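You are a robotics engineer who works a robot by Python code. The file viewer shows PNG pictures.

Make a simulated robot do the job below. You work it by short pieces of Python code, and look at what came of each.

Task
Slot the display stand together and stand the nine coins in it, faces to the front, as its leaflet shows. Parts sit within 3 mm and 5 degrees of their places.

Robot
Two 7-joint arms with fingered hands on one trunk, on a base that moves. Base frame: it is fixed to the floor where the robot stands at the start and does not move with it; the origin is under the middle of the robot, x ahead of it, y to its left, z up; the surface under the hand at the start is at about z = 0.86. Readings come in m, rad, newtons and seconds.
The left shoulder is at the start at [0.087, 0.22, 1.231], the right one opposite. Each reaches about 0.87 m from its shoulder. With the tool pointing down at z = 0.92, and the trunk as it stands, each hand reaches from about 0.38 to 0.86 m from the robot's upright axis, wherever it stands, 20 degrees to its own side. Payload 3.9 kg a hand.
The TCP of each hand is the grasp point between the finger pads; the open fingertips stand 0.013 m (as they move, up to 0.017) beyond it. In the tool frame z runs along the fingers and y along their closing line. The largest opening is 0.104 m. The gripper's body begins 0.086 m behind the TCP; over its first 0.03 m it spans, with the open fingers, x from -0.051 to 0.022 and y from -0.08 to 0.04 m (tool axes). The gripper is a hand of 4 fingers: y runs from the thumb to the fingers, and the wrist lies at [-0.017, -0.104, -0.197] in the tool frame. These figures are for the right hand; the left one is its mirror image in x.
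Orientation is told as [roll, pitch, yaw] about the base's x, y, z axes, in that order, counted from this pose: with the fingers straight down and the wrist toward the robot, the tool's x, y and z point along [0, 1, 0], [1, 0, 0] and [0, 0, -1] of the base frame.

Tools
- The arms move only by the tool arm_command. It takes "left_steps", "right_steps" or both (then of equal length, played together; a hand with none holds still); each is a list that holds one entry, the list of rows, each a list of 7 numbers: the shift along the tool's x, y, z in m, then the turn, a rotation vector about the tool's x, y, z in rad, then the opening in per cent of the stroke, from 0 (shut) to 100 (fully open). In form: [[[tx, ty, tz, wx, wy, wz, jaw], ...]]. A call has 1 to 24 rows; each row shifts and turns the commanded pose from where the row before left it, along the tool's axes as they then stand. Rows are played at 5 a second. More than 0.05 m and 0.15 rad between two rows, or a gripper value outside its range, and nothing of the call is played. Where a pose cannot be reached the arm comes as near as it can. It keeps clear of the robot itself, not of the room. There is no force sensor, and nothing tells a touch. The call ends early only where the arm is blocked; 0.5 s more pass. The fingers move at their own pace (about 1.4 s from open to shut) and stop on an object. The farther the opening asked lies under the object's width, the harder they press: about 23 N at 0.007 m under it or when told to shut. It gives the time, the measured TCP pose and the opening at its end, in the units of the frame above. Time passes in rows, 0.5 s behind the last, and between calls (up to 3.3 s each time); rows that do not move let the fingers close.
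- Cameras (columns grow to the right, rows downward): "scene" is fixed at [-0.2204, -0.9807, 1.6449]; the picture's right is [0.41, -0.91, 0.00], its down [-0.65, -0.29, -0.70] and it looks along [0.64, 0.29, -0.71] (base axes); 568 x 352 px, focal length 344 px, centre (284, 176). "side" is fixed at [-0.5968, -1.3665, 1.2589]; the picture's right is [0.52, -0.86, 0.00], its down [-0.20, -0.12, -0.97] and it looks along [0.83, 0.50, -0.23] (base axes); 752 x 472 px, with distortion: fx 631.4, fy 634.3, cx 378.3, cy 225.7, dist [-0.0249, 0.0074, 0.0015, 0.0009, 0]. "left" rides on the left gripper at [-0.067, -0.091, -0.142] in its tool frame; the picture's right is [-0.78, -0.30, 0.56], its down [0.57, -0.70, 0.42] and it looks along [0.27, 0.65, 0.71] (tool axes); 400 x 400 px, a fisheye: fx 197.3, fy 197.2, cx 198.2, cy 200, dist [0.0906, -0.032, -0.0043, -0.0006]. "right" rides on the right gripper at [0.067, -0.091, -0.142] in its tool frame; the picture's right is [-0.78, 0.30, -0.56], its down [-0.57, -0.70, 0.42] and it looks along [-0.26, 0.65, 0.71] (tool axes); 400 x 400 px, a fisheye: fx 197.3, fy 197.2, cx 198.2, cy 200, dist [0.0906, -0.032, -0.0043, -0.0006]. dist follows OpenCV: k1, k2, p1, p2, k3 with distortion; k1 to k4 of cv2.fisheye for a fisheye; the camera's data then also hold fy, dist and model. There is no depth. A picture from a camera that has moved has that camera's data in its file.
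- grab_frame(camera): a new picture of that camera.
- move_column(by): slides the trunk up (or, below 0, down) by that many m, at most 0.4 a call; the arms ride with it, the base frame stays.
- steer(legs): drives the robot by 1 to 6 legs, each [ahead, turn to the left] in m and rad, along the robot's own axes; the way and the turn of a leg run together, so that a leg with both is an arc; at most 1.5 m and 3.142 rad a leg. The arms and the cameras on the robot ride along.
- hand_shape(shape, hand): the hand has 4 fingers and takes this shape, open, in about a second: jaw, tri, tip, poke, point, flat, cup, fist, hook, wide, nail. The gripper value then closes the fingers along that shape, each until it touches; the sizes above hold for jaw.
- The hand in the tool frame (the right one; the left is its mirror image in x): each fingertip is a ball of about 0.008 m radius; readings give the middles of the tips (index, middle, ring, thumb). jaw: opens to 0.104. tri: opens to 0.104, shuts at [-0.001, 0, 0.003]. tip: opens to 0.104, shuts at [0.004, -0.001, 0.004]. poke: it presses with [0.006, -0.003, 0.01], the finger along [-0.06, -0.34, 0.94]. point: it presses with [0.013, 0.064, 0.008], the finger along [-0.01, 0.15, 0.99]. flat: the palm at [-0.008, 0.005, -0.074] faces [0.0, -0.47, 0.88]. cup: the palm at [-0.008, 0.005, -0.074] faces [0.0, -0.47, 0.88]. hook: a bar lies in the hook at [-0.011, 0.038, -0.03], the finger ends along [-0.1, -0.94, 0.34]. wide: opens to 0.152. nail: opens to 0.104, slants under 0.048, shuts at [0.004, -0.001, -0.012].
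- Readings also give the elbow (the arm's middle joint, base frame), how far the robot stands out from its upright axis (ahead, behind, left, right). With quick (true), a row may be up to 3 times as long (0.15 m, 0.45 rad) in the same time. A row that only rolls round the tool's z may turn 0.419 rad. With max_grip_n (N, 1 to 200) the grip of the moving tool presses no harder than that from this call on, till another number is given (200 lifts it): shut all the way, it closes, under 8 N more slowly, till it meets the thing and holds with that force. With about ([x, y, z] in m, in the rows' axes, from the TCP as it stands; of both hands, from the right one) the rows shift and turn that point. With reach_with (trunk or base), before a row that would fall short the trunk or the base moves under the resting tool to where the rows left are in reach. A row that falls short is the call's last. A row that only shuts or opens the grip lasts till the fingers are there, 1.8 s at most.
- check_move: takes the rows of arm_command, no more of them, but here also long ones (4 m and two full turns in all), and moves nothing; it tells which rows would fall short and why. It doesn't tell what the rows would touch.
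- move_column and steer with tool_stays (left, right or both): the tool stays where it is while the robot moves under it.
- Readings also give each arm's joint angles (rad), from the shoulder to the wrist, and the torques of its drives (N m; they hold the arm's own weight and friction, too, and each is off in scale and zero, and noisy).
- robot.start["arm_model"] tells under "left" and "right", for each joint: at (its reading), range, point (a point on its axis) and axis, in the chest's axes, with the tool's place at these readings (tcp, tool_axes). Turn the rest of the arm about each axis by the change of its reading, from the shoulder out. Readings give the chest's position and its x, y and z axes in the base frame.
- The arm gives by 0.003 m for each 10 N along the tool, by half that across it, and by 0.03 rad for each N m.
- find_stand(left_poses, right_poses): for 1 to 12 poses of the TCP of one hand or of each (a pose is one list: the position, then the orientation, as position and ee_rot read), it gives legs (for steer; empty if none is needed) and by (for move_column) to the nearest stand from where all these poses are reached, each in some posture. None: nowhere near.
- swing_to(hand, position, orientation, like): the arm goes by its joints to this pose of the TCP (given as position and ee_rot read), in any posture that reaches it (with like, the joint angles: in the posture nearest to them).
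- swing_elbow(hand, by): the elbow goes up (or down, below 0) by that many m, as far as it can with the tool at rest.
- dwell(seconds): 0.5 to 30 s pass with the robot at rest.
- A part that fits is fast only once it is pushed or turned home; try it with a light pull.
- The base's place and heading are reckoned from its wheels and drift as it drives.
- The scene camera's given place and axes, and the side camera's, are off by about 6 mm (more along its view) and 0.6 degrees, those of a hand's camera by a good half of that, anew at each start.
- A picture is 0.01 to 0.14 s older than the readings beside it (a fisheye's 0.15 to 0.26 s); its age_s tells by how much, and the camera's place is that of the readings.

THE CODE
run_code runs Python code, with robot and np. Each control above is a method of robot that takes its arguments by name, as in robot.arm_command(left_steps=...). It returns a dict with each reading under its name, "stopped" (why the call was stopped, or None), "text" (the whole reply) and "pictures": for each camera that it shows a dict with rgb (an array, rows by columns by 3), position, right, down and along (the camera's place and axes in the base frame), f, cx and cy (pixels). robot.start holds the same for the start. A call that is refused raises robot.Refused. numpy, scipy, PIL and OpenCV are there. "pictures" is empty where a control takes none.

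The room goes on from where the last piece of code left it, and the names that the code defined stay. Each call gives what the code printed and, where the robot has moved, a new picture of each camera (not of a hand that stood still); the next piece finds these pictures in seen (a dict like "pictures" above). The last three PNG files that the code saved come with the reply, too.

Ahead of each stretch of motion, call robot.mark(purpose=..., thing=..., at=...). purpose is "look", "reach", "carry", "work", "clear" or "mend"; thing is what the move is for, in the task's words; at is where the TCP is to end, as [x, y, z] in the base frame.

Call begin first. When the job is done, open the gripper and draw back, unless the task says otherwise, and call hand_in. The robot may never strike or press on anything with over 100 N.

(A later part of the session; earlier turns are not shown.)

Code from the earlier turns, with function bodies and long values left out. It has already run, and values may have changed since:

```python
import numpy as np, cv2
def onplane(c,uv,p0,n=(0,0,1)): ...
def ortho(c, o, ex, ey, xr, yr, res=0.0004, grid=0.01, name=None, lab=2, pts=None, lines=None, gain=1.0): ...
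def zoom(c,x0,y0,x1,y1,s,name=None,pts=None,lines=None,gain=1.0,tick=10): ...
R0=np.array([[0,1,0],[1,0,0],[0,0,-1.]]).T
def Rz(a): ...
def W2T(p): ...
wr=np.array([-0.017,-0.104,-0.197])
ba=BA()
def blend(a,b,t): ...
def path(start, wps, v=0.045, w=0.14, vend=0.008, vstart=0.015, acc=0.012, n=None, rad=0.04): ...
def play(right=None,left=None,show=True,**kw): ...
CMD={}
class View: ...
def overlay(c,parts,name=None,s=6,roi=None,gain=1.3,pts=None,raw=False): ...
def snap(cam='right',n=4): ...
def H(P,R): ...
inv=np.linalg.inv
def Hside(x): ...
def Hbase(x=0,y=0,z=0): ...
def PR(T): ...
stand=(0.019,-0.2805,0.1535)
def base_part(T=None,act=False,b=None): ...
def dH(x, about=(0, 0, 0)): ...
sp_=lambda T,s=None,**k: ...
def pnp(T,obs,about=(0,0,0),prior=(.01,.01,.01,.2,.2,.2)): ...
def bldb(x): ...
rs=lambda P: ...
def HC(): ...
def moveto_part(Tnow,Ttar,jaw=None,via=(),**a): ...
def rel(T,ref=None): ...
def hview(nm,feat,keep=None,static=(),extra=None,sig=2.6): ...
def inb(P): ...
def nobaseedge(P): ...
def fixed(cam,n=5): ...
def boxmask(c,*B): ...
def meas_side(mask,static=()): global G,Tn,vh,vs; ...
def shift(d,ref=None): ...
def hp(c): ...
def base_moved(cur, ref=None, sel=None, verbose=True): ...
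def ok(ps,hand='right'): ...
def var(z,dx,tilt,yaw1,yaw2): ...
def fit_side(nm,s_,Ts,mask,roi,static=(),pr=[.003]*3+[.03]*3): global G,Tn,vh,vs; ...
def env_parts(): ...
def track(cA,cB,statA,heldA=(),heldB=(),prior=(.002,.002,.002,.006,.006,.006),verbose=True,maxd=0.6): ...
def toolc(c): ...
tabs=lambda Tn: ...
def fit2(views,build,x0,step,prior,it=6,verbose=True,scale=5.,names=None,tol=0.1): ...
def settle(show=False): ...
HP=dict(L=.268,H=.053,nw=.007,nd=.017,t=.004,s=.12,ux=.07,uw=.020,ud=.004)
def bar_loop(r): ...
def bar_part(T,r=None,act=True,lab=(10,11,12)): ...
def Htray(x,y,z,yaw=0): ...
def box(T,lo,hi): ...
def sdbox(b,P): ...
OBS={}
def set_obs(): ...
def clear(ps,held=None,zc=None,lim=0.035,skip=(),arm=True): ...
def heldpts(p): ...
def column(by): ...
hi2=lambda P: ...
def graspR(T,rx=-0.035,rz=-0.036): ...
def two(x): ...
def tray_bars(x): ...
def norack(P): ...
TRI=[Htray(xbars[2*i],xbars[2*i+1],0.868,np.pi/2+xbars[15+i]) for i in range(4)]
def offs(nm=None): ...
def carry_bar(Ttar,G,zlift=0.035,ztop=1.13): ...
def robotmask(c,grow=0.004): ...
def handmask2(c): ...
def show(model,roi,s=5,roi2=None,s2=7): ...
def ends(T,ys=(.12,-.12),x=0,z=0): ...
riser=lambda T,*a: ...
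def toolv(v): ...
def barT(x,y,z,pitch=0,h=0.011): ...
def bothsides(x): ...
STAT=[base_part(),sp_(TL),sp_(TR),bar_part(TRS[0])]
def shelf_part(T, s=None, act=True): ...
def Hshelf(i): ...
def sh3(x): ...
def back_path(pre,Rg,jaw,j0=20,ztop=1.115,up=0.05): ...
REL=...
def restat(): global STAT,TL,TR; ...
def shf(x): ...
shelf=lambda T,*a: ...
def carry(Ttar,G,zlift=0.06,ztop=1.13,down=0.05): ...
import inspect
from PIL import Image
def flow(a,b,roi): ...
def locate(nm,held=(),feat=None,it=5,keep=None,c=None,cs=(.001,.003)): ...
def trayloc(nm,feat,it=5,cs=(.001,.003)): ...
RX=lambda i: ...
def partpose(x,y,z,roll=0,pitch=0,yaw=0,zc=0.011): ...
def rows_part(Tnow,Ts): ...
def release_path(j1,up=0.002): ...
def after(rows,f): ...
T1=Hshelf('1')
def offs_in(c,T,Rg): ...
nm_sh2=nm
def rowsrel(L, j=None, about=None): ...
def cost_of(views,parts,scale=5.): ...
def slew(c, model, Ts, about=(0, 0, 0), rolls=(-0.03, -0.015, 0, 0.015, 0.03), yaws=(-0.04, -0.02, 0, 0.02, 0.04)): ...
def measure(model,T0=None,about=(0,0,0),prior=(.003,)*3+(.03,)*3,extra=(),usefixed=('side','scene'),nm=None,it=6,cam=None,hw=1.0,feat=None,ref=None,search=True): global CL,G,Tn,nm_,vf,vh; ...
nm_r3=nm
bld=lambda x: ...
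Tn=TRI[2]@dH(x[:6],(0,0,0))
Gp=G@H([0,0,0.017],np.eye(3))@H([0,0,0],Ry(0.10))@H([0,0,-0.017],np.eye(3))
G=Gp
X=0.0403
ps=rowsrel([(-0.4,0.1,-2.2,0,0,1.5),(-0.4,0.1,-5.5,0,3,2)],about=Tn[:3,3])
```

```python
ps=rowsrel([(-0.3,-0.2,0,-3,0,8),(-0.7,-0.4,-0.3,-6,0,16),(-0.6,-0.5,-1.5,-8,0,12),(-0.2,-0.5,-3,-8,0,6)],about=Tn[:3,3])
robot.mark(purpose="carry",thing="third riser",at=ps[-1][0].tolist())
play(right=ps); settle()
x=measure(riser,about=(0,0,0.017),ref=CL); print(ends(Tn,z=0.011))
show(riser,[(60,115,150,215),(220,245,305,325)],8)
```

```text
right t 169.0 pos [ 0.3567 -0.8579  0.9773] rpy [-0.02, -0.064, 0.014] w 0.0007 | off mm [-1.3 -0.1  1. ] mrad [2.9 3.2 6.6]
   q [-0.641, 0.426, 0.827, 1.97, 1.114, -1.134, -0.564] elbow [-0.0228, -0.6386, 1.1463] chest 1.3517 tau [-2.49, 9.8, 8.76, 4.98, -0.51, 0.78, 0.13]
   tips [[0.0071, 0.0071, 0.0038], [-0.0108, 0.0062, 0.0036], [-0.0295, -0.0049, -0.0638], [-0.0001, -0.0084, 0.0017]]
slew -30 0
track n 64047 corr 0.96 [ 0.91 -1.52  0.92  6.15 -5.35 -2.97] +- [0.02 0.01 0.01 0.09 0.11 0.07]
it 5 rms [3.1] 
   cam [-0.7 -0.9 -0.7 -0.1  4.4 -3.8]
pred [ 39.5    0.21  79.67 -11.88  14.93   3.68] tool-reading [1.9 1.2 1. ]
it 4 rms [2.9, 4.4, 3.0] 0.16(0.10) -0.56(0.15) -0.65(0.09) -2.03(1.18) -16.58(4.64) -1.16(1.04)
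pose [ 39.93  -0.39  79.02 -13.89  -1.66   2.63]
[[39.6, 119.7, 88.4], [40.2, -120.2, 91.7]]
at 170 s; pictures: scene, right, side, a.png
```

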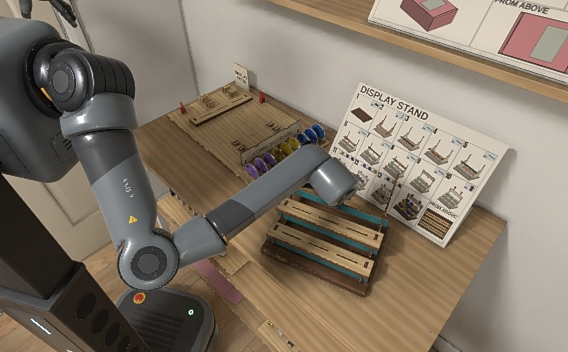

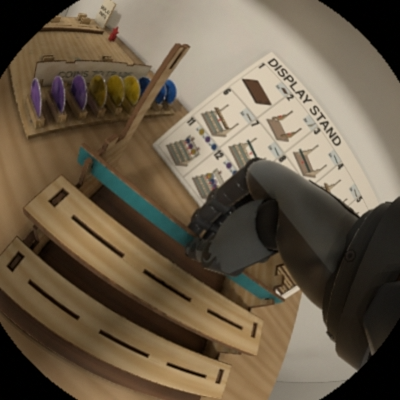

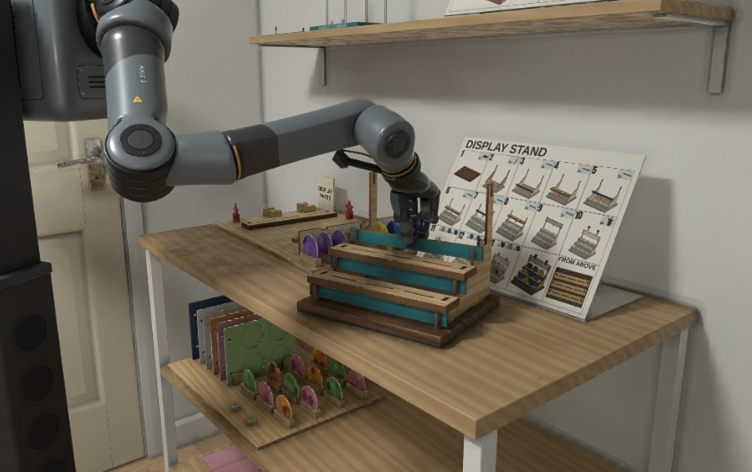

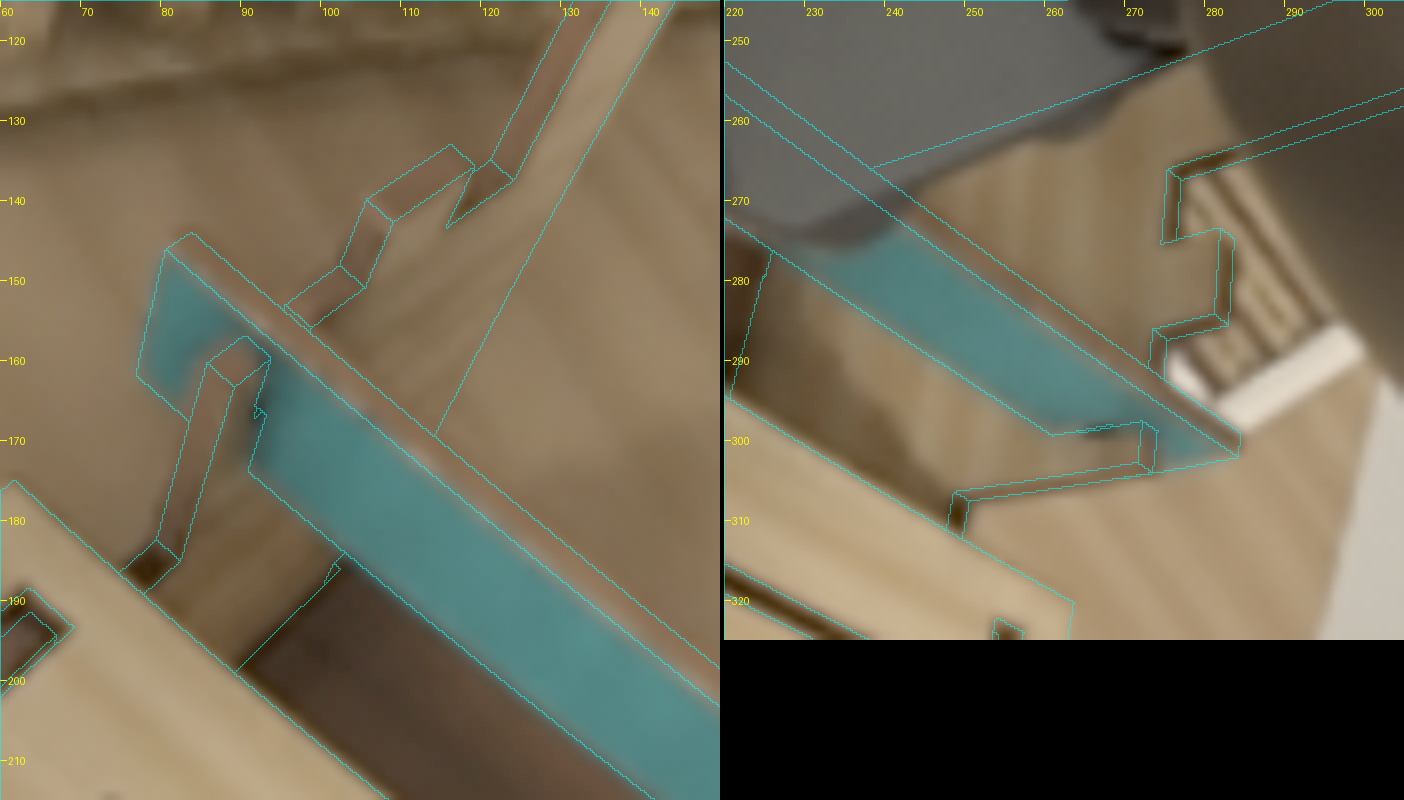

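```python
ps=rowsrel([(0,0,-2.5,7,0,-1),(0,0,-5.2,12,0,-2)],about=Tn[:3,3])
robot.mark(purpose="carry",thing="third riser",at=ps[-1][0].tolist())
play(right=ps); settle()
x=measure(riser,about=(0,0,0.017),ref=CL); print(ends(Tn))
show(riser,[(60,115,150,215),(220,245,305,325)],8,(315,190,500,315))
```

```text
right t 170.2 pos [ 0.3582 -0.8578  0.9737] rpy [-0.012, -0.07, 0.007] w 0.0012 | off mm [0.2 0.3 2.6] mrad [-1.1 -2.1  2.1]
   q [-0.635, 0.421, 0.826, 1.958, 1.119, -1.127, -0.567] elbow [-0.0217, -0.6388, 1.1414] chest 1.3518 tau [-2.78, 8.75, 7.4, 4.05, -0.54, 0.52, 0.13]
   tips [[0.0071, 0.0071, 0.0038], [-0.0108, 0.0062, 0.0036], [-0.0295, -0.0049, -0.0638], [-0.0001, -0.0084, 0.0017]]
slew -10 0
track n 64443 corr 0.98 [-0.14 -1.6   1.07  2.64  1.24 -1.7 ] +- [0.01 0.01 0.01 0.09 0.11 0.07]
it 2 rms [3.1] 
   cam [ 0.1  0.1 -0.   0.3  0.2  0.8]
pred [ 40.05  -0.32  75.03 -11.9   -7.2   -5.09] tool-reading [ 1.8  0.7 -0. ]
it 5 rms [3.0, 4.3, 2.9] -0.21(0.10) 0.06(0.17) 0.48(0.10) 10.44(1.25) 10.56(4.66) 5.75(1.07)
pose [39.66 -0.08 75.5  -1.46  3.37  0.64]
[[39.6, 119.9, 75.3], [39.7, -120.1, 75.7]]
at 171 s; pictures: scene, right, side, a.png, b.png
```

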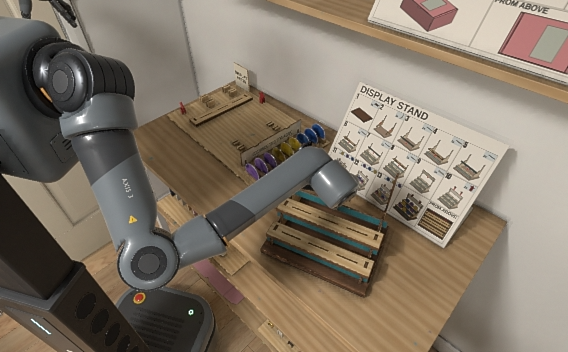

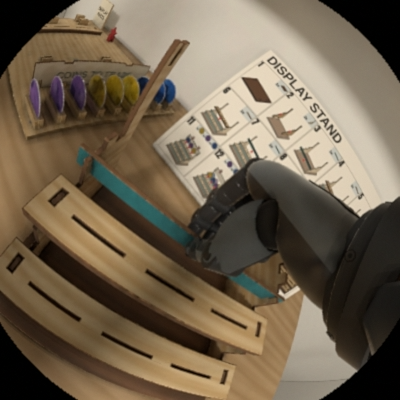

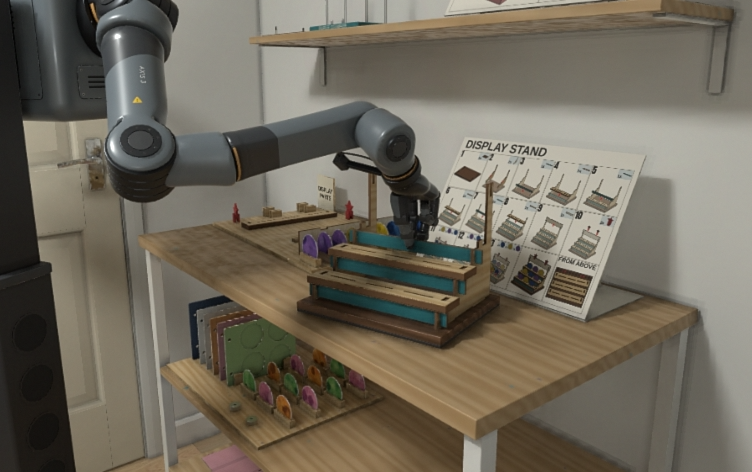

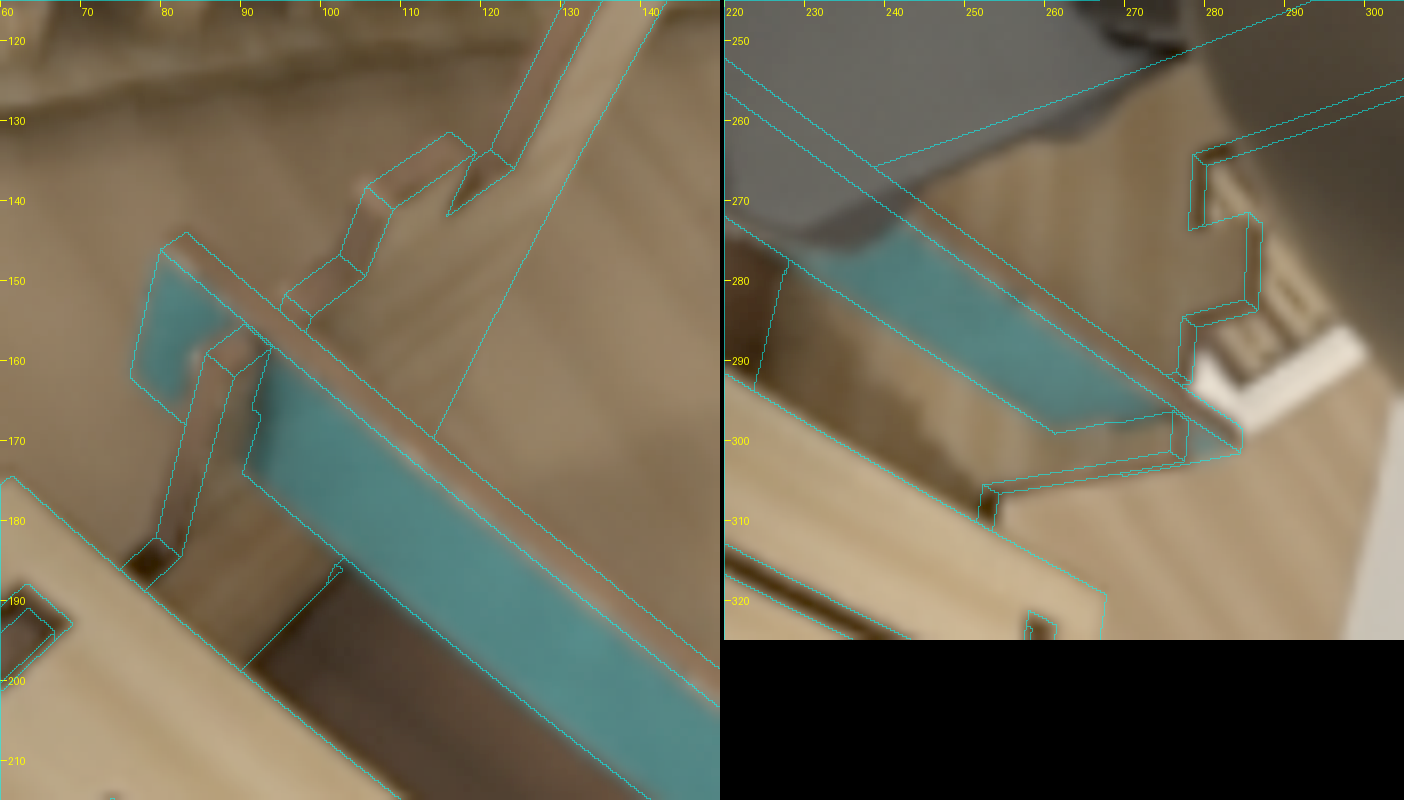

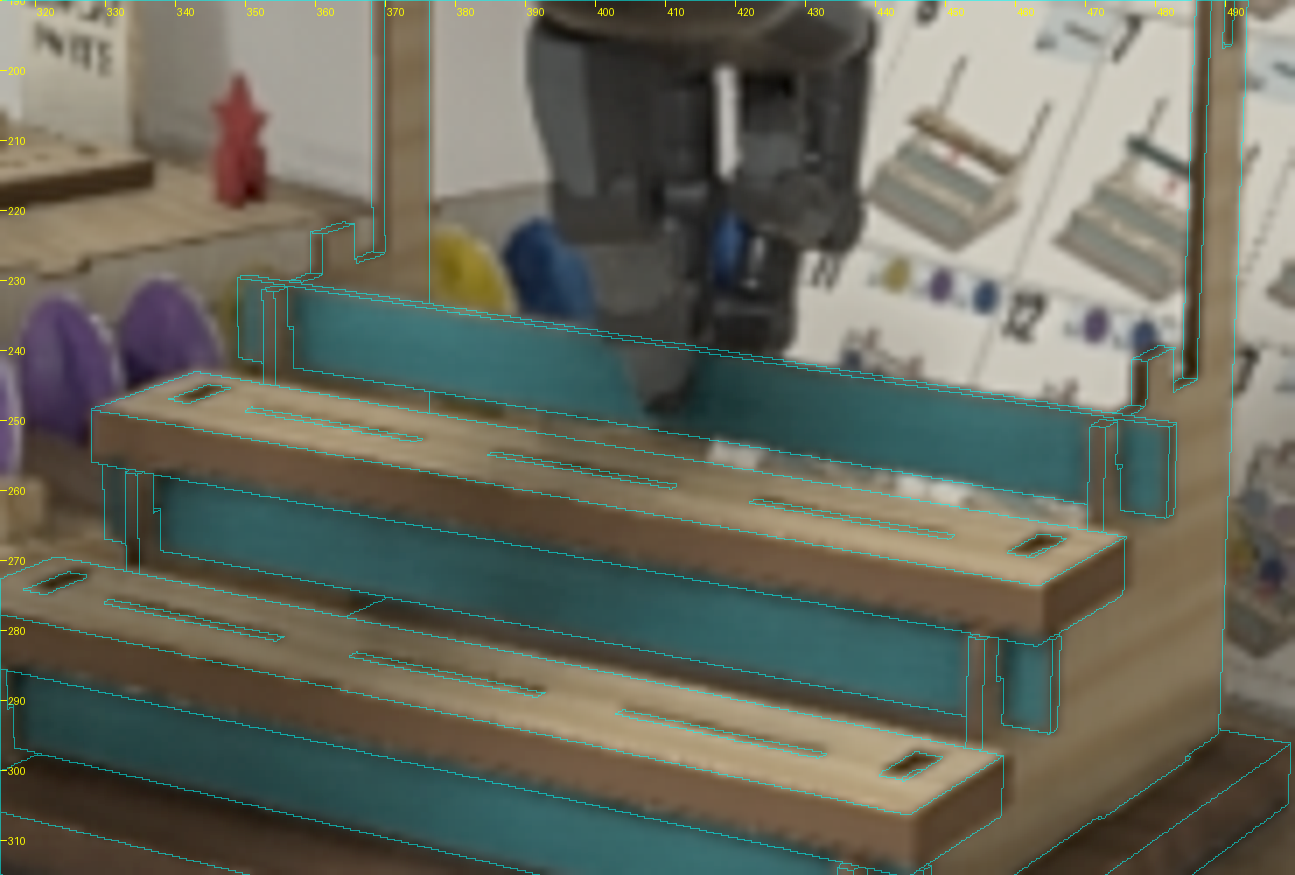

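```python
REL.append(('riser',H([0.0398,-0.0001,0.0754],np.eye(3)))); restat()
OBS['riser3']=box(Hbase(),[.038,-.135,.075],[.042,.135,.0975])
c=ba.cam(nm_sh2)
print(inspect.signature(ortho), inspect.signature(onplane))
for uv in [(191.5,176),(205,190),(262,158)]:
    print(uv,np.round(W2T(onplane(c,uv,0.8675))*1e3,1),np.round(W2T(onplane(c,uv,0.8875))*1e3,1))
zoom(c,'a.png',roi=(140,95,290,200),s=8) if False else overlay(ba.cam(nm_r3),shelf(T1),'a.png',s=9,roi=(175,55,330,185),gain=1.5)
```

```text
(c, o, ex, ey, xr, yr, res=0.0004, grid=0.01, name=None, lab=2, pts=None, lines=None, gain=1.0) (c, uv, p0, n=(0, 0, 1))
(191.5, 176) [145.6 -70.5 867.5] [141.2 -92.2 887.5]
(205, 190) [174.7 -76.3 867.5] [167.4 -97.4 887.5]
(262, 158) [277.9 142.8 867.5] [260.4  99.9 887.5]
at 171 s; pictures: a.png
```

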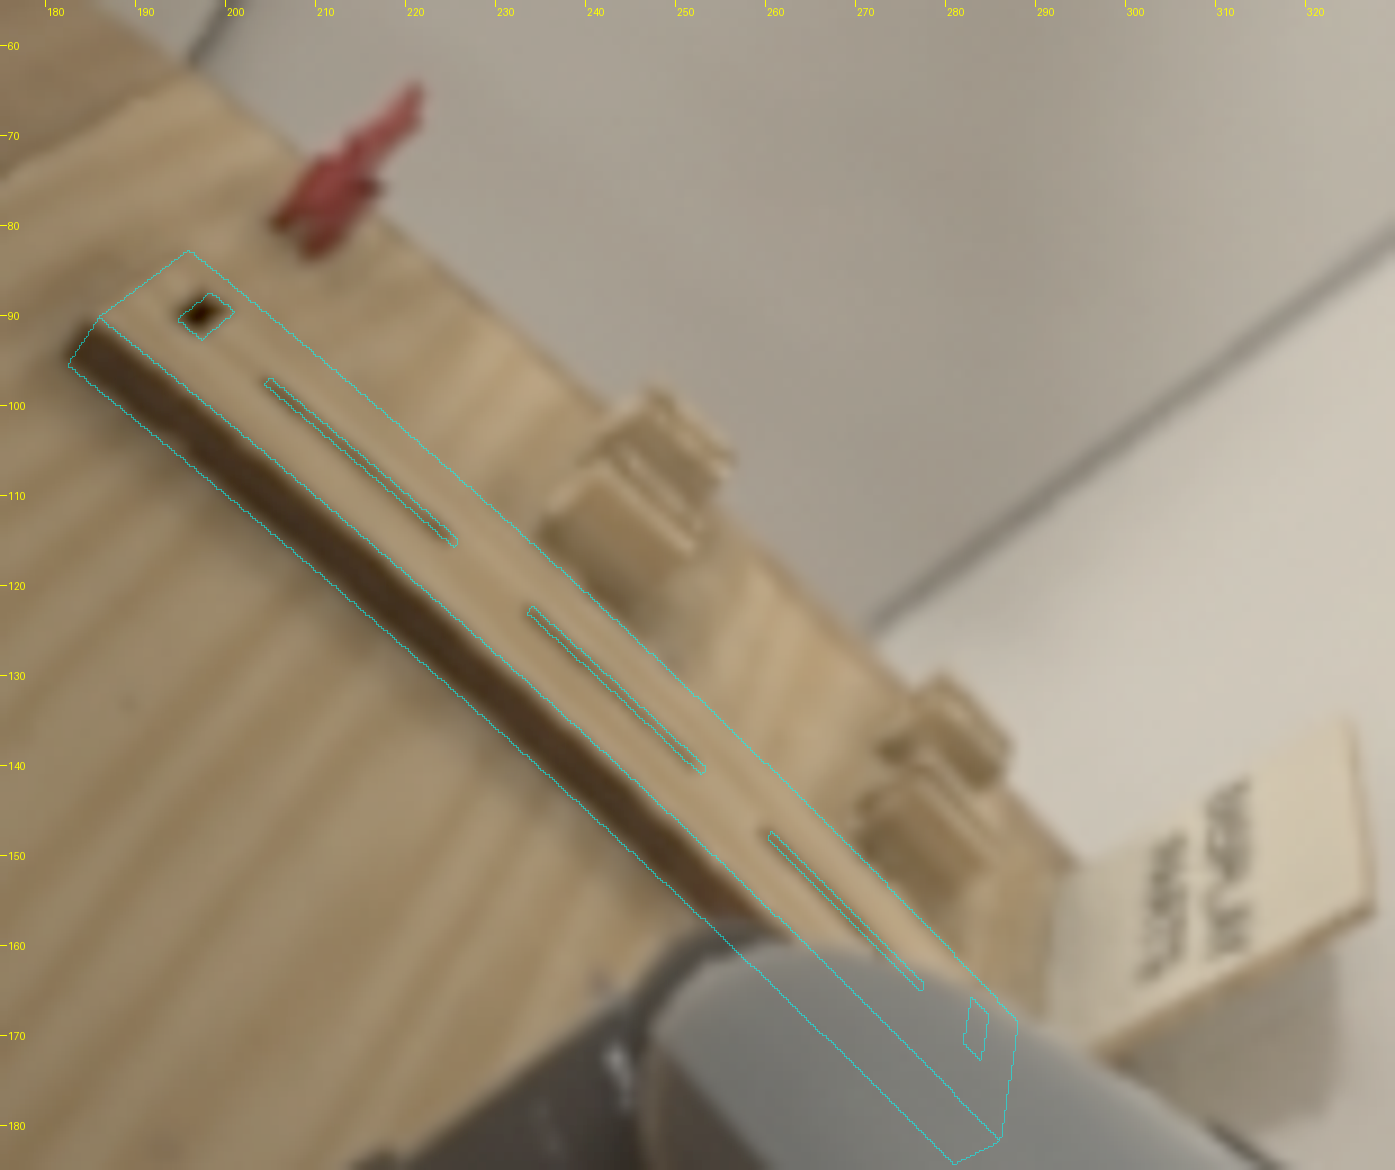

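```python
OBS['racks']=box(Htray(0,0,0),[.145,-.0705,.86],[.27,-.01,.891])
Pg=(T1@[-0.006-0.0015,-0.001,0.0160,1])[:3]; Rg=graspR(T1,rx=-0.01,rz=-0.02); DZ=0.07; pre=Pg+[0,0,0.04+DZ]
rel_=release_path(16)
def back2(pre,Rg,jaw,j0=20,ztop=1.125,up=0.05):
    P0,R0_,_=CMD['right']; mid=lambda t:blend((P0,R0_,0),(pre,Rg,0),t)[1]
    return [(P0+[0,0,up],R0_,j0,0.03,0.04),(np.array([min(P0[0]+0.02,0.36),-0.80,ztop]),mid(0.1),j0,None,0.08),(np.array([0.48,-0.66,ztop-0.01]),mid(0.45),(j0+jaw)/2,None,0.1),(pre+[-0.06,-0.08,0.03],mid(0.95),jaw,None,0.07),(pre,Rg,jaw)]
ps=rel_+after(rel_,lambda:back2(pre,Rg,52,j0=18))
clear(ps); print(len(ps)); print(Pg)
C0=CMD['right']; CMD['right']=(pre-[0,0,DZ],Rg,52)
clear([(Pg,Rg,52)],zc=1.352-DZ,arm=False); 
for P in (pre-[0,0,DZ],Pg): print(np.linalg.norm(P+Rg@wr-np.array([stand[0],stand[1],1.352-DZ])-Rz(stand[2])@[.07,-.2175,.0075]))
CMD['right']=C0
```

```text
rows 22 near: {'hand/shelf2': (5, 1), 'hand/riser3': (9, 1), 'hand/postL': (29, 9), 'wrist/wallshelf': (17, 16)}
   min wrist-shoulder 0.357 max 0.612
22
[ 0.7275 -0.2925  0.8834]
rows 1 near: {'hand/racks': (18, 1), 'hand/table': (11, 1)}
0.6123863484498746
0.6246818058236748
at 171 s; pictures: none, as the robot has not moved
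```

```python
DZ=0.08; pre=Pg+[0,0,0.038+DZ]
ps=rel_+after(rel_,lambda:back2(pre,Rg,52,j0=18)); clear(ps)
robot.mark(purpose="clear",thing="third riser",at=ps[3][0].tolist())
play(right=ps[:2],show=False)
robot.mark(purpose="reach",thing="third shelf",at=Pg.tolist())
play(right=ps[2:],show=False); column(-DZ); settle()
THUMB=(160,255,215,305)
nm=snap(); c=trayloc(nm,shelf(T1),cs=(.0015,.003)); e=offs_in(c,T1,Rg); print(e*1e3); nm_sh1=nm; c_sh1=c
overlay(c,shelf(T1),'a.png',s=4.5,roi=(40,90,330,340),gain=1.5)
f=fixed('side'); overlay(f,STAT,'b.png',s=6,roi=(290,150,505,350))
```

```text
rows 22 near: {'hand/shelf2': (5, 1), 'hand/riser3': (9, 1), 'hand/postL': (30, 9), 'wrist/wallshelf': (12, 16)}
   min wrist-shoulder 0.357 max 0.61
right t 178.0 pos [ 0.7244 -0.2896  0.9234] rpy [-0.003, -0.01, 1.187] w 0.0535 | off mm [-3.1  2.9  2. ] mrad [-1.1 -2.6  4.3]
   q [0.824, 0.443, -0.522, 1.129, 1.131, -1.147, -0.635] elbow [0.3761, -0.5278, 1.1155] chest 1.2755 tau [24.44, 5.08, 7.59, 4.94, -0.48, 0.57, 0.17]
   tips [[0.0102, 0.0338, 0.0037], [-0.0107, 0.035, 0.0037], [-0.0288, -0.0079, -0.0539], [0.0005, -0.0362, 0.0031]]
it 5 rms [3.1] 
   cam [ 2.3 -0.  -1.3  1.7 -2.6 -1.4]
tool in part frame: seen [-4.87  2.15 55.13  1.78  2.19  7.39]  cmd [-7.5 -1.  54.   0.  -0.  -0. ]
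[2.6257 3.1509 1.125 ]
at 179 s; pictures: scene, right, left, side, a.png, b.png
```

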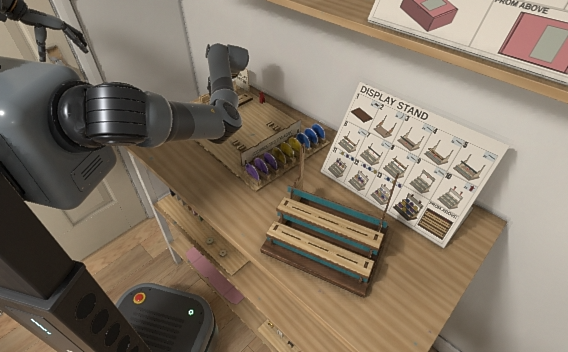

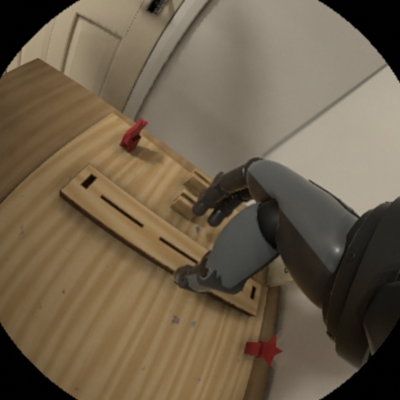

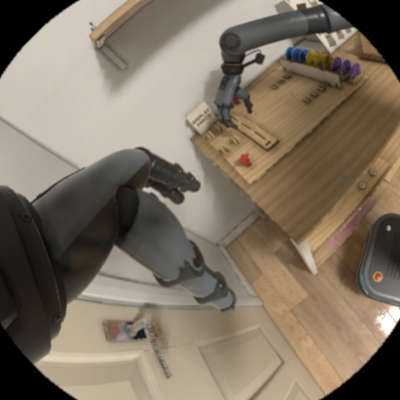

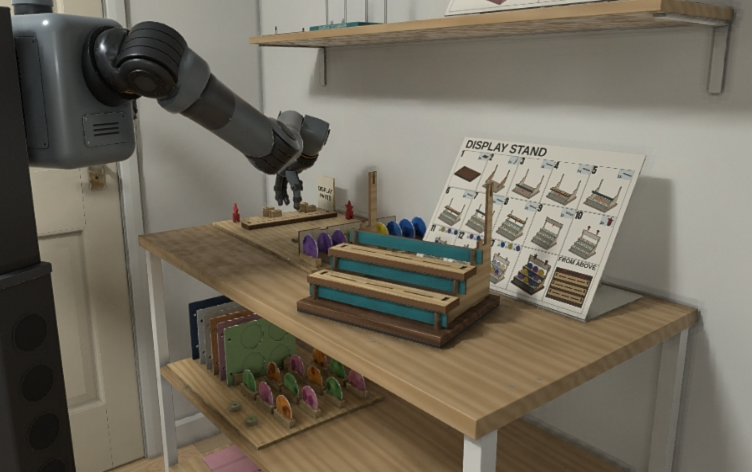

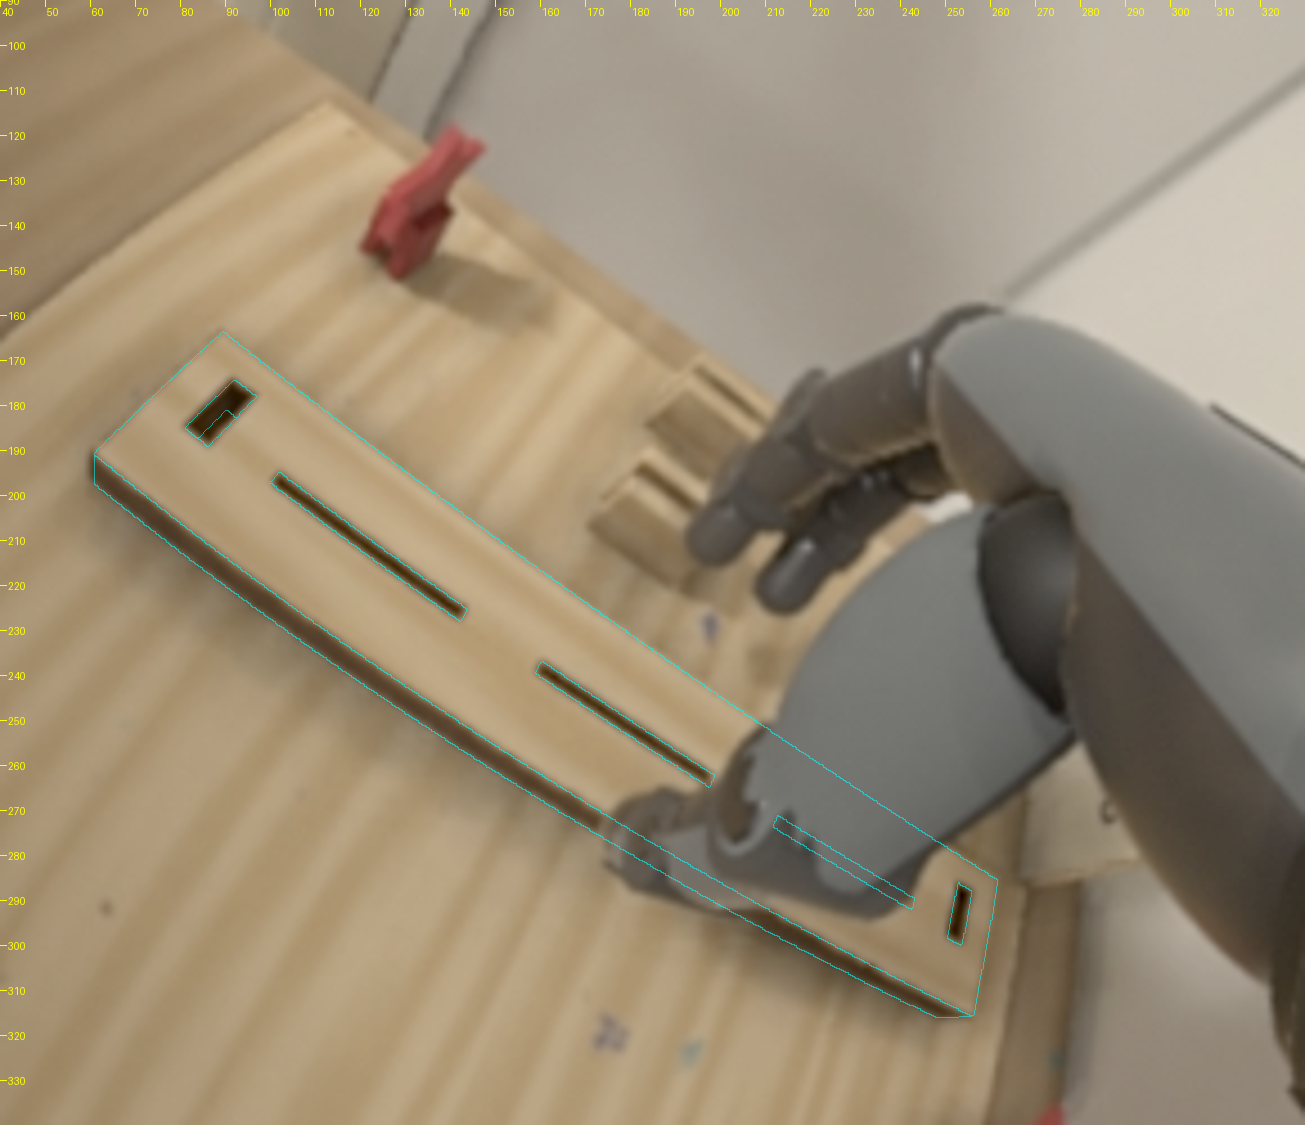

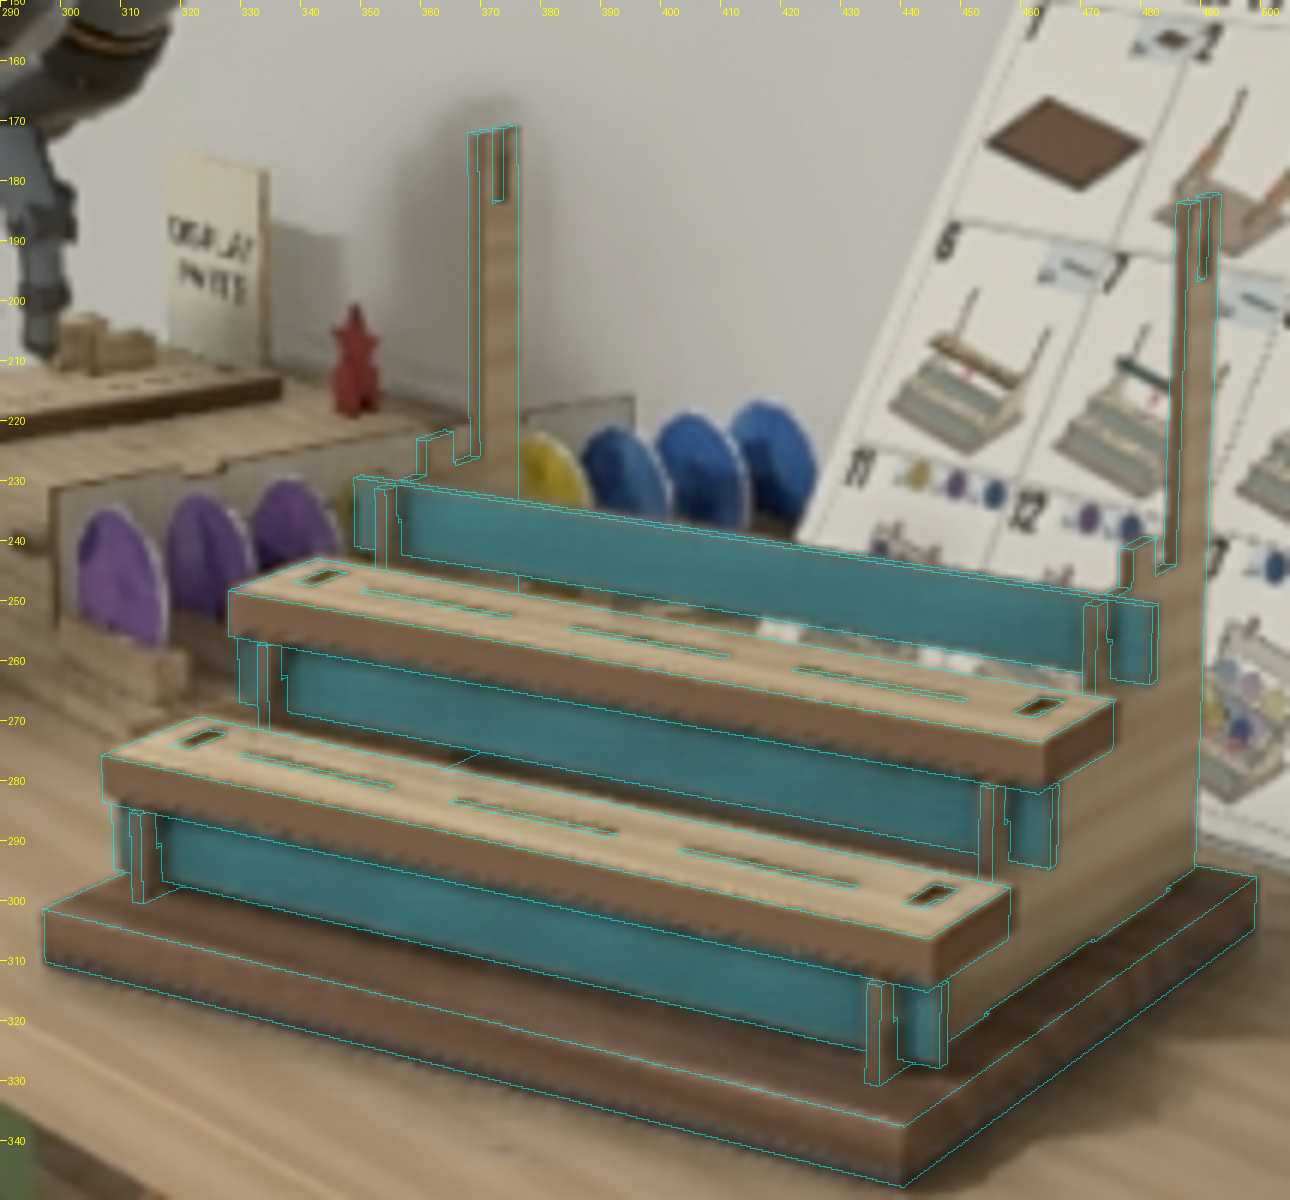

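```python
Pg=(T1@[-0.0080,-0.0027,0.0160,1])[:3]
ps=path(CMD['right'],[(Pg+[0,0,0.014],Rg,52),(Pg,Rg,52)],v=0.013)+[(Pg,Rg,30)]
robot.mark(purpose="reach",thing="third shelf",at=Pg.tolist())
print(len(ps)); play(right=ps); settle()
THUMB=(168,255,215,296)
nm=snap(); cB=track(c_sh1,ba.cam(nm),[],shelf(T1),shelf(T1)) if False else ba.cam(nm)
v=View(cB,[],mask=handmask2(cB)); 
x,sd=fit2([v],lambda x:shelf(T1@dH(x)),np.zeros(6),[.0004]*3+[.003]*3,[.003,.003,.002,.005,.02,.015],it=7)
Tn=T1@dH(x); G=inv(toolc(v.c))@Tn; print(np.round(G,4))
overlay(v.c,shelf(Tn),'a.png',s=5,roi=(45,100,300,330),gain=1.5)
```

```text
5
right t 181.0 pos [ 0.7271 -0.2938  0.8903] rpy [-0.005, -0.008, 1.186] w 0.0356 | off mm [-1.8 -0.1  6.9] mrad [-3.7 -3.7  3.3]
   q [0.829, 0.405, -0.532, 1.019, 1.138, -1.087, -0.71] elbow [0.3771, -0.5157, 1.1195] chest 1.2742 tau [17.8, 0.15, 3.25, 3.48, 0.18, 0.72, 0.15]
   tips [[0.0091, 0.0219, 0.002], [-0.0116, 0.025, 0.0026], [-0.0297, -0.0062, -0.0629], [-0.0008, -0.0231, 0.0019]]
it 7 rms [2.9] 0.10(0.21) -0.46(0.29) -1.27(0.31) 10.03(3.60) -4.44(10.75) 18.58(2.19)
[[-0.0056  0.9998 -0.0165  0.0011]
 [ 1.      0.0055 -0.0007  0.0071]
 [-0.0006 -0.0165 -0.9999  0.0241]
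 [ 0.      0.      0.      1.    ]]
at 181 s; pictures: scene, right, side, a.png
```

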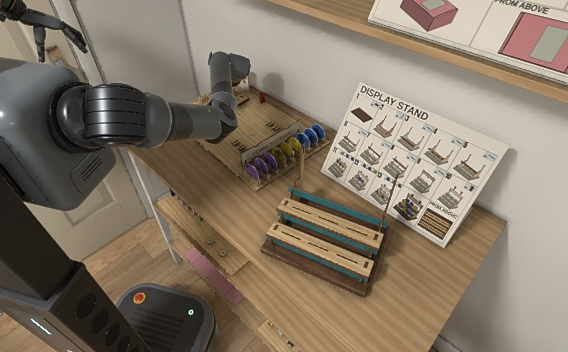

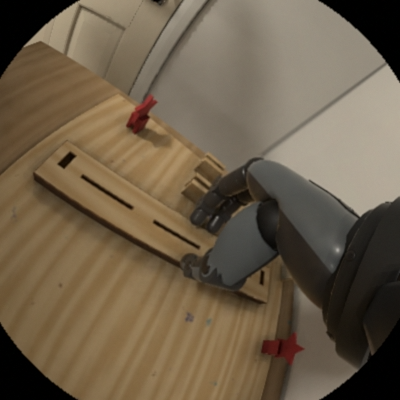

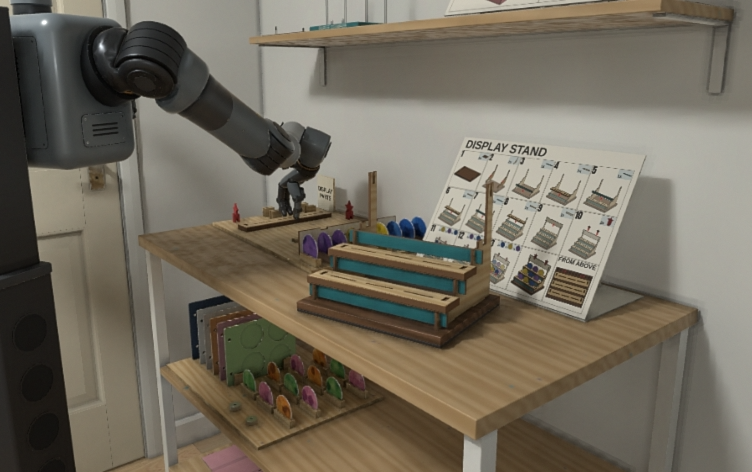

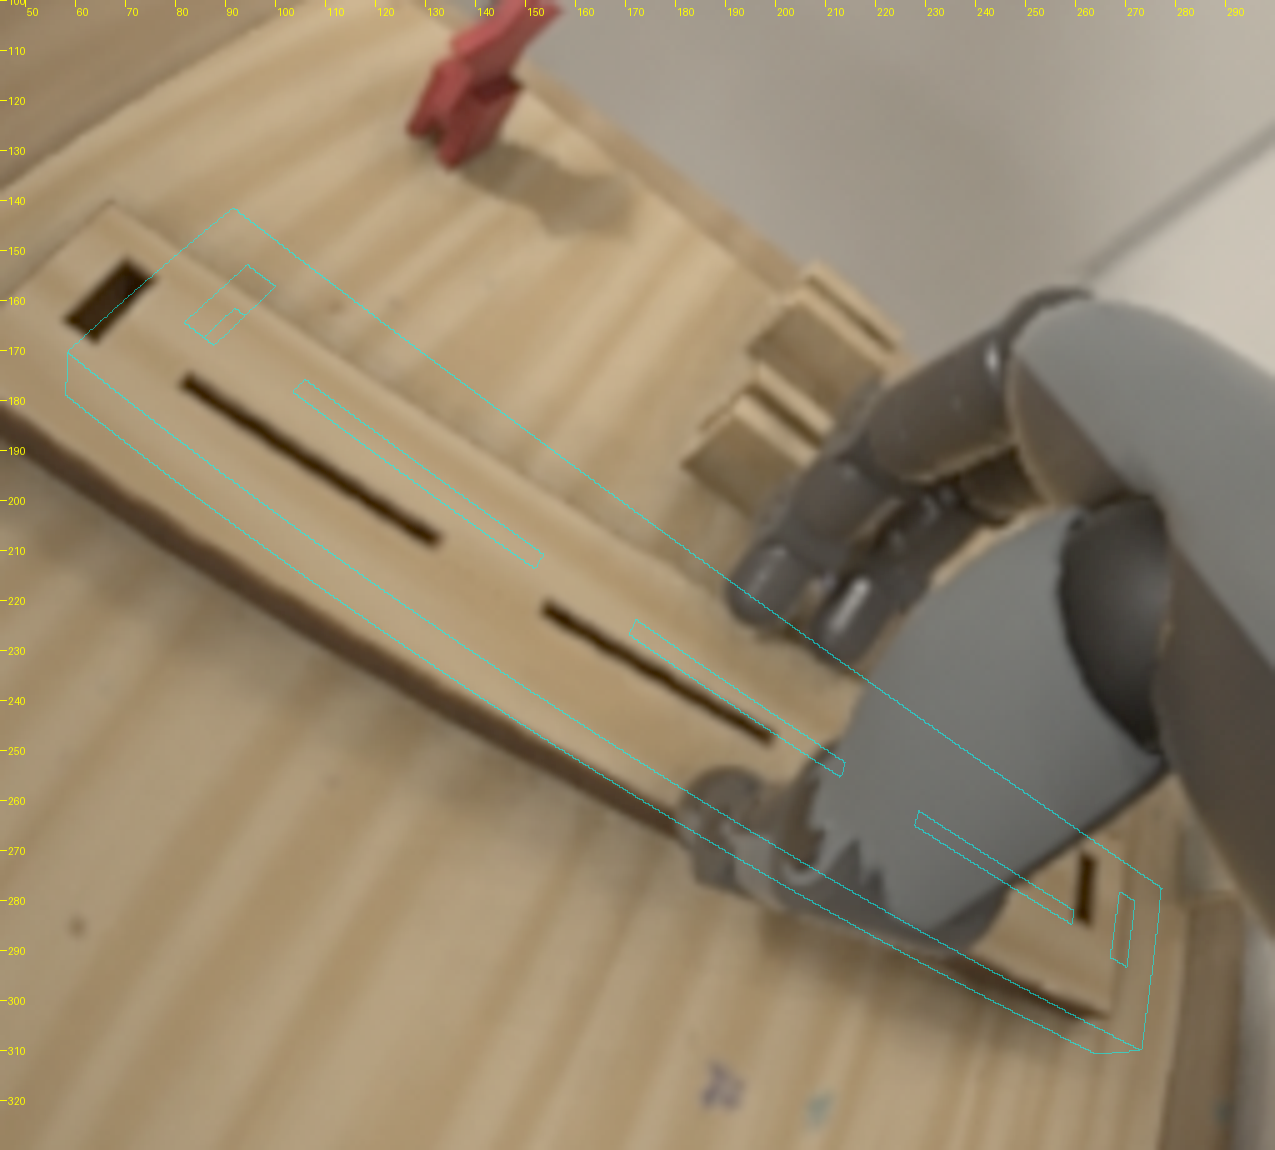

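```python
c=cB; nm_bad=nm
def from_holes(c,uvn,uvf,z):
    a=onplane(c,uvn,z); b=onplane(c,uvf,z); d=a-b; print(np.linalg.norm(d)); yaw=np.arctan2(d[1],d[0])-np.pi/2; m=(a+b)/2; m[2]=z-0.014; return H(m,Rz(yaw))
T1b=from_holes(c,(67,160),(262.3,277.5),0.8814); print(rel(T1b,T1))
v=View(c,[],mask=handmask2(c))
x,sd=fit2([v],lambda x:shelf(T1b@dH(x)),np.zeros(6),[.0004]*3+[.003]*3,[.003,.003,.002,.01,.03,.015],it=7)
T1b=T1b@dH(x); print(rel(T1b,T1)); print('tool in shelf',rel(toolc(c)@H([0,0,0],R0.T),T1b),'in old',rel(toolc(c)@H([0,0,0],R0.T),T1))
overlay(c,shelf(T1b),'a.png',s=4.5,roi=(25,90,310,330),gain=1.5)
f=fixed('side'); overlay(f,shelf(T1b)+[bar_part(TRI[3],HP)],'b.png',s=8,roi=(205,160,365,260))
l=robot.grab_frame(camera='left')['pictures']['left']; Image.fromarray(cv2.resize(l['rgb'][60:190,175:305],None,fx=8,fy=8,interpolation=cv2.INTER_CUBIC)).save('c.png')
```

```text
0.2379401069408903
[-6.15 16.28 -0.02  0.    0.   91.45]
it 4 rms [3.1] 0.85(0.08) -0.24(0.06) -1.94(0.08) -5.05(1.08) 4.91(3.05) -5.35(0.60)
[-5.28 16.12 -1.95 -5.27  4.68 86.09]
tool in shelf [ -3.4  -17.6   24.7   -1.44  -8.41 -62.02] in old [-7.05 -1.58 22.85 -6.49 -3.95 24.1 ]
at 181 s; pictures: a.png, b.png, c.png
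```

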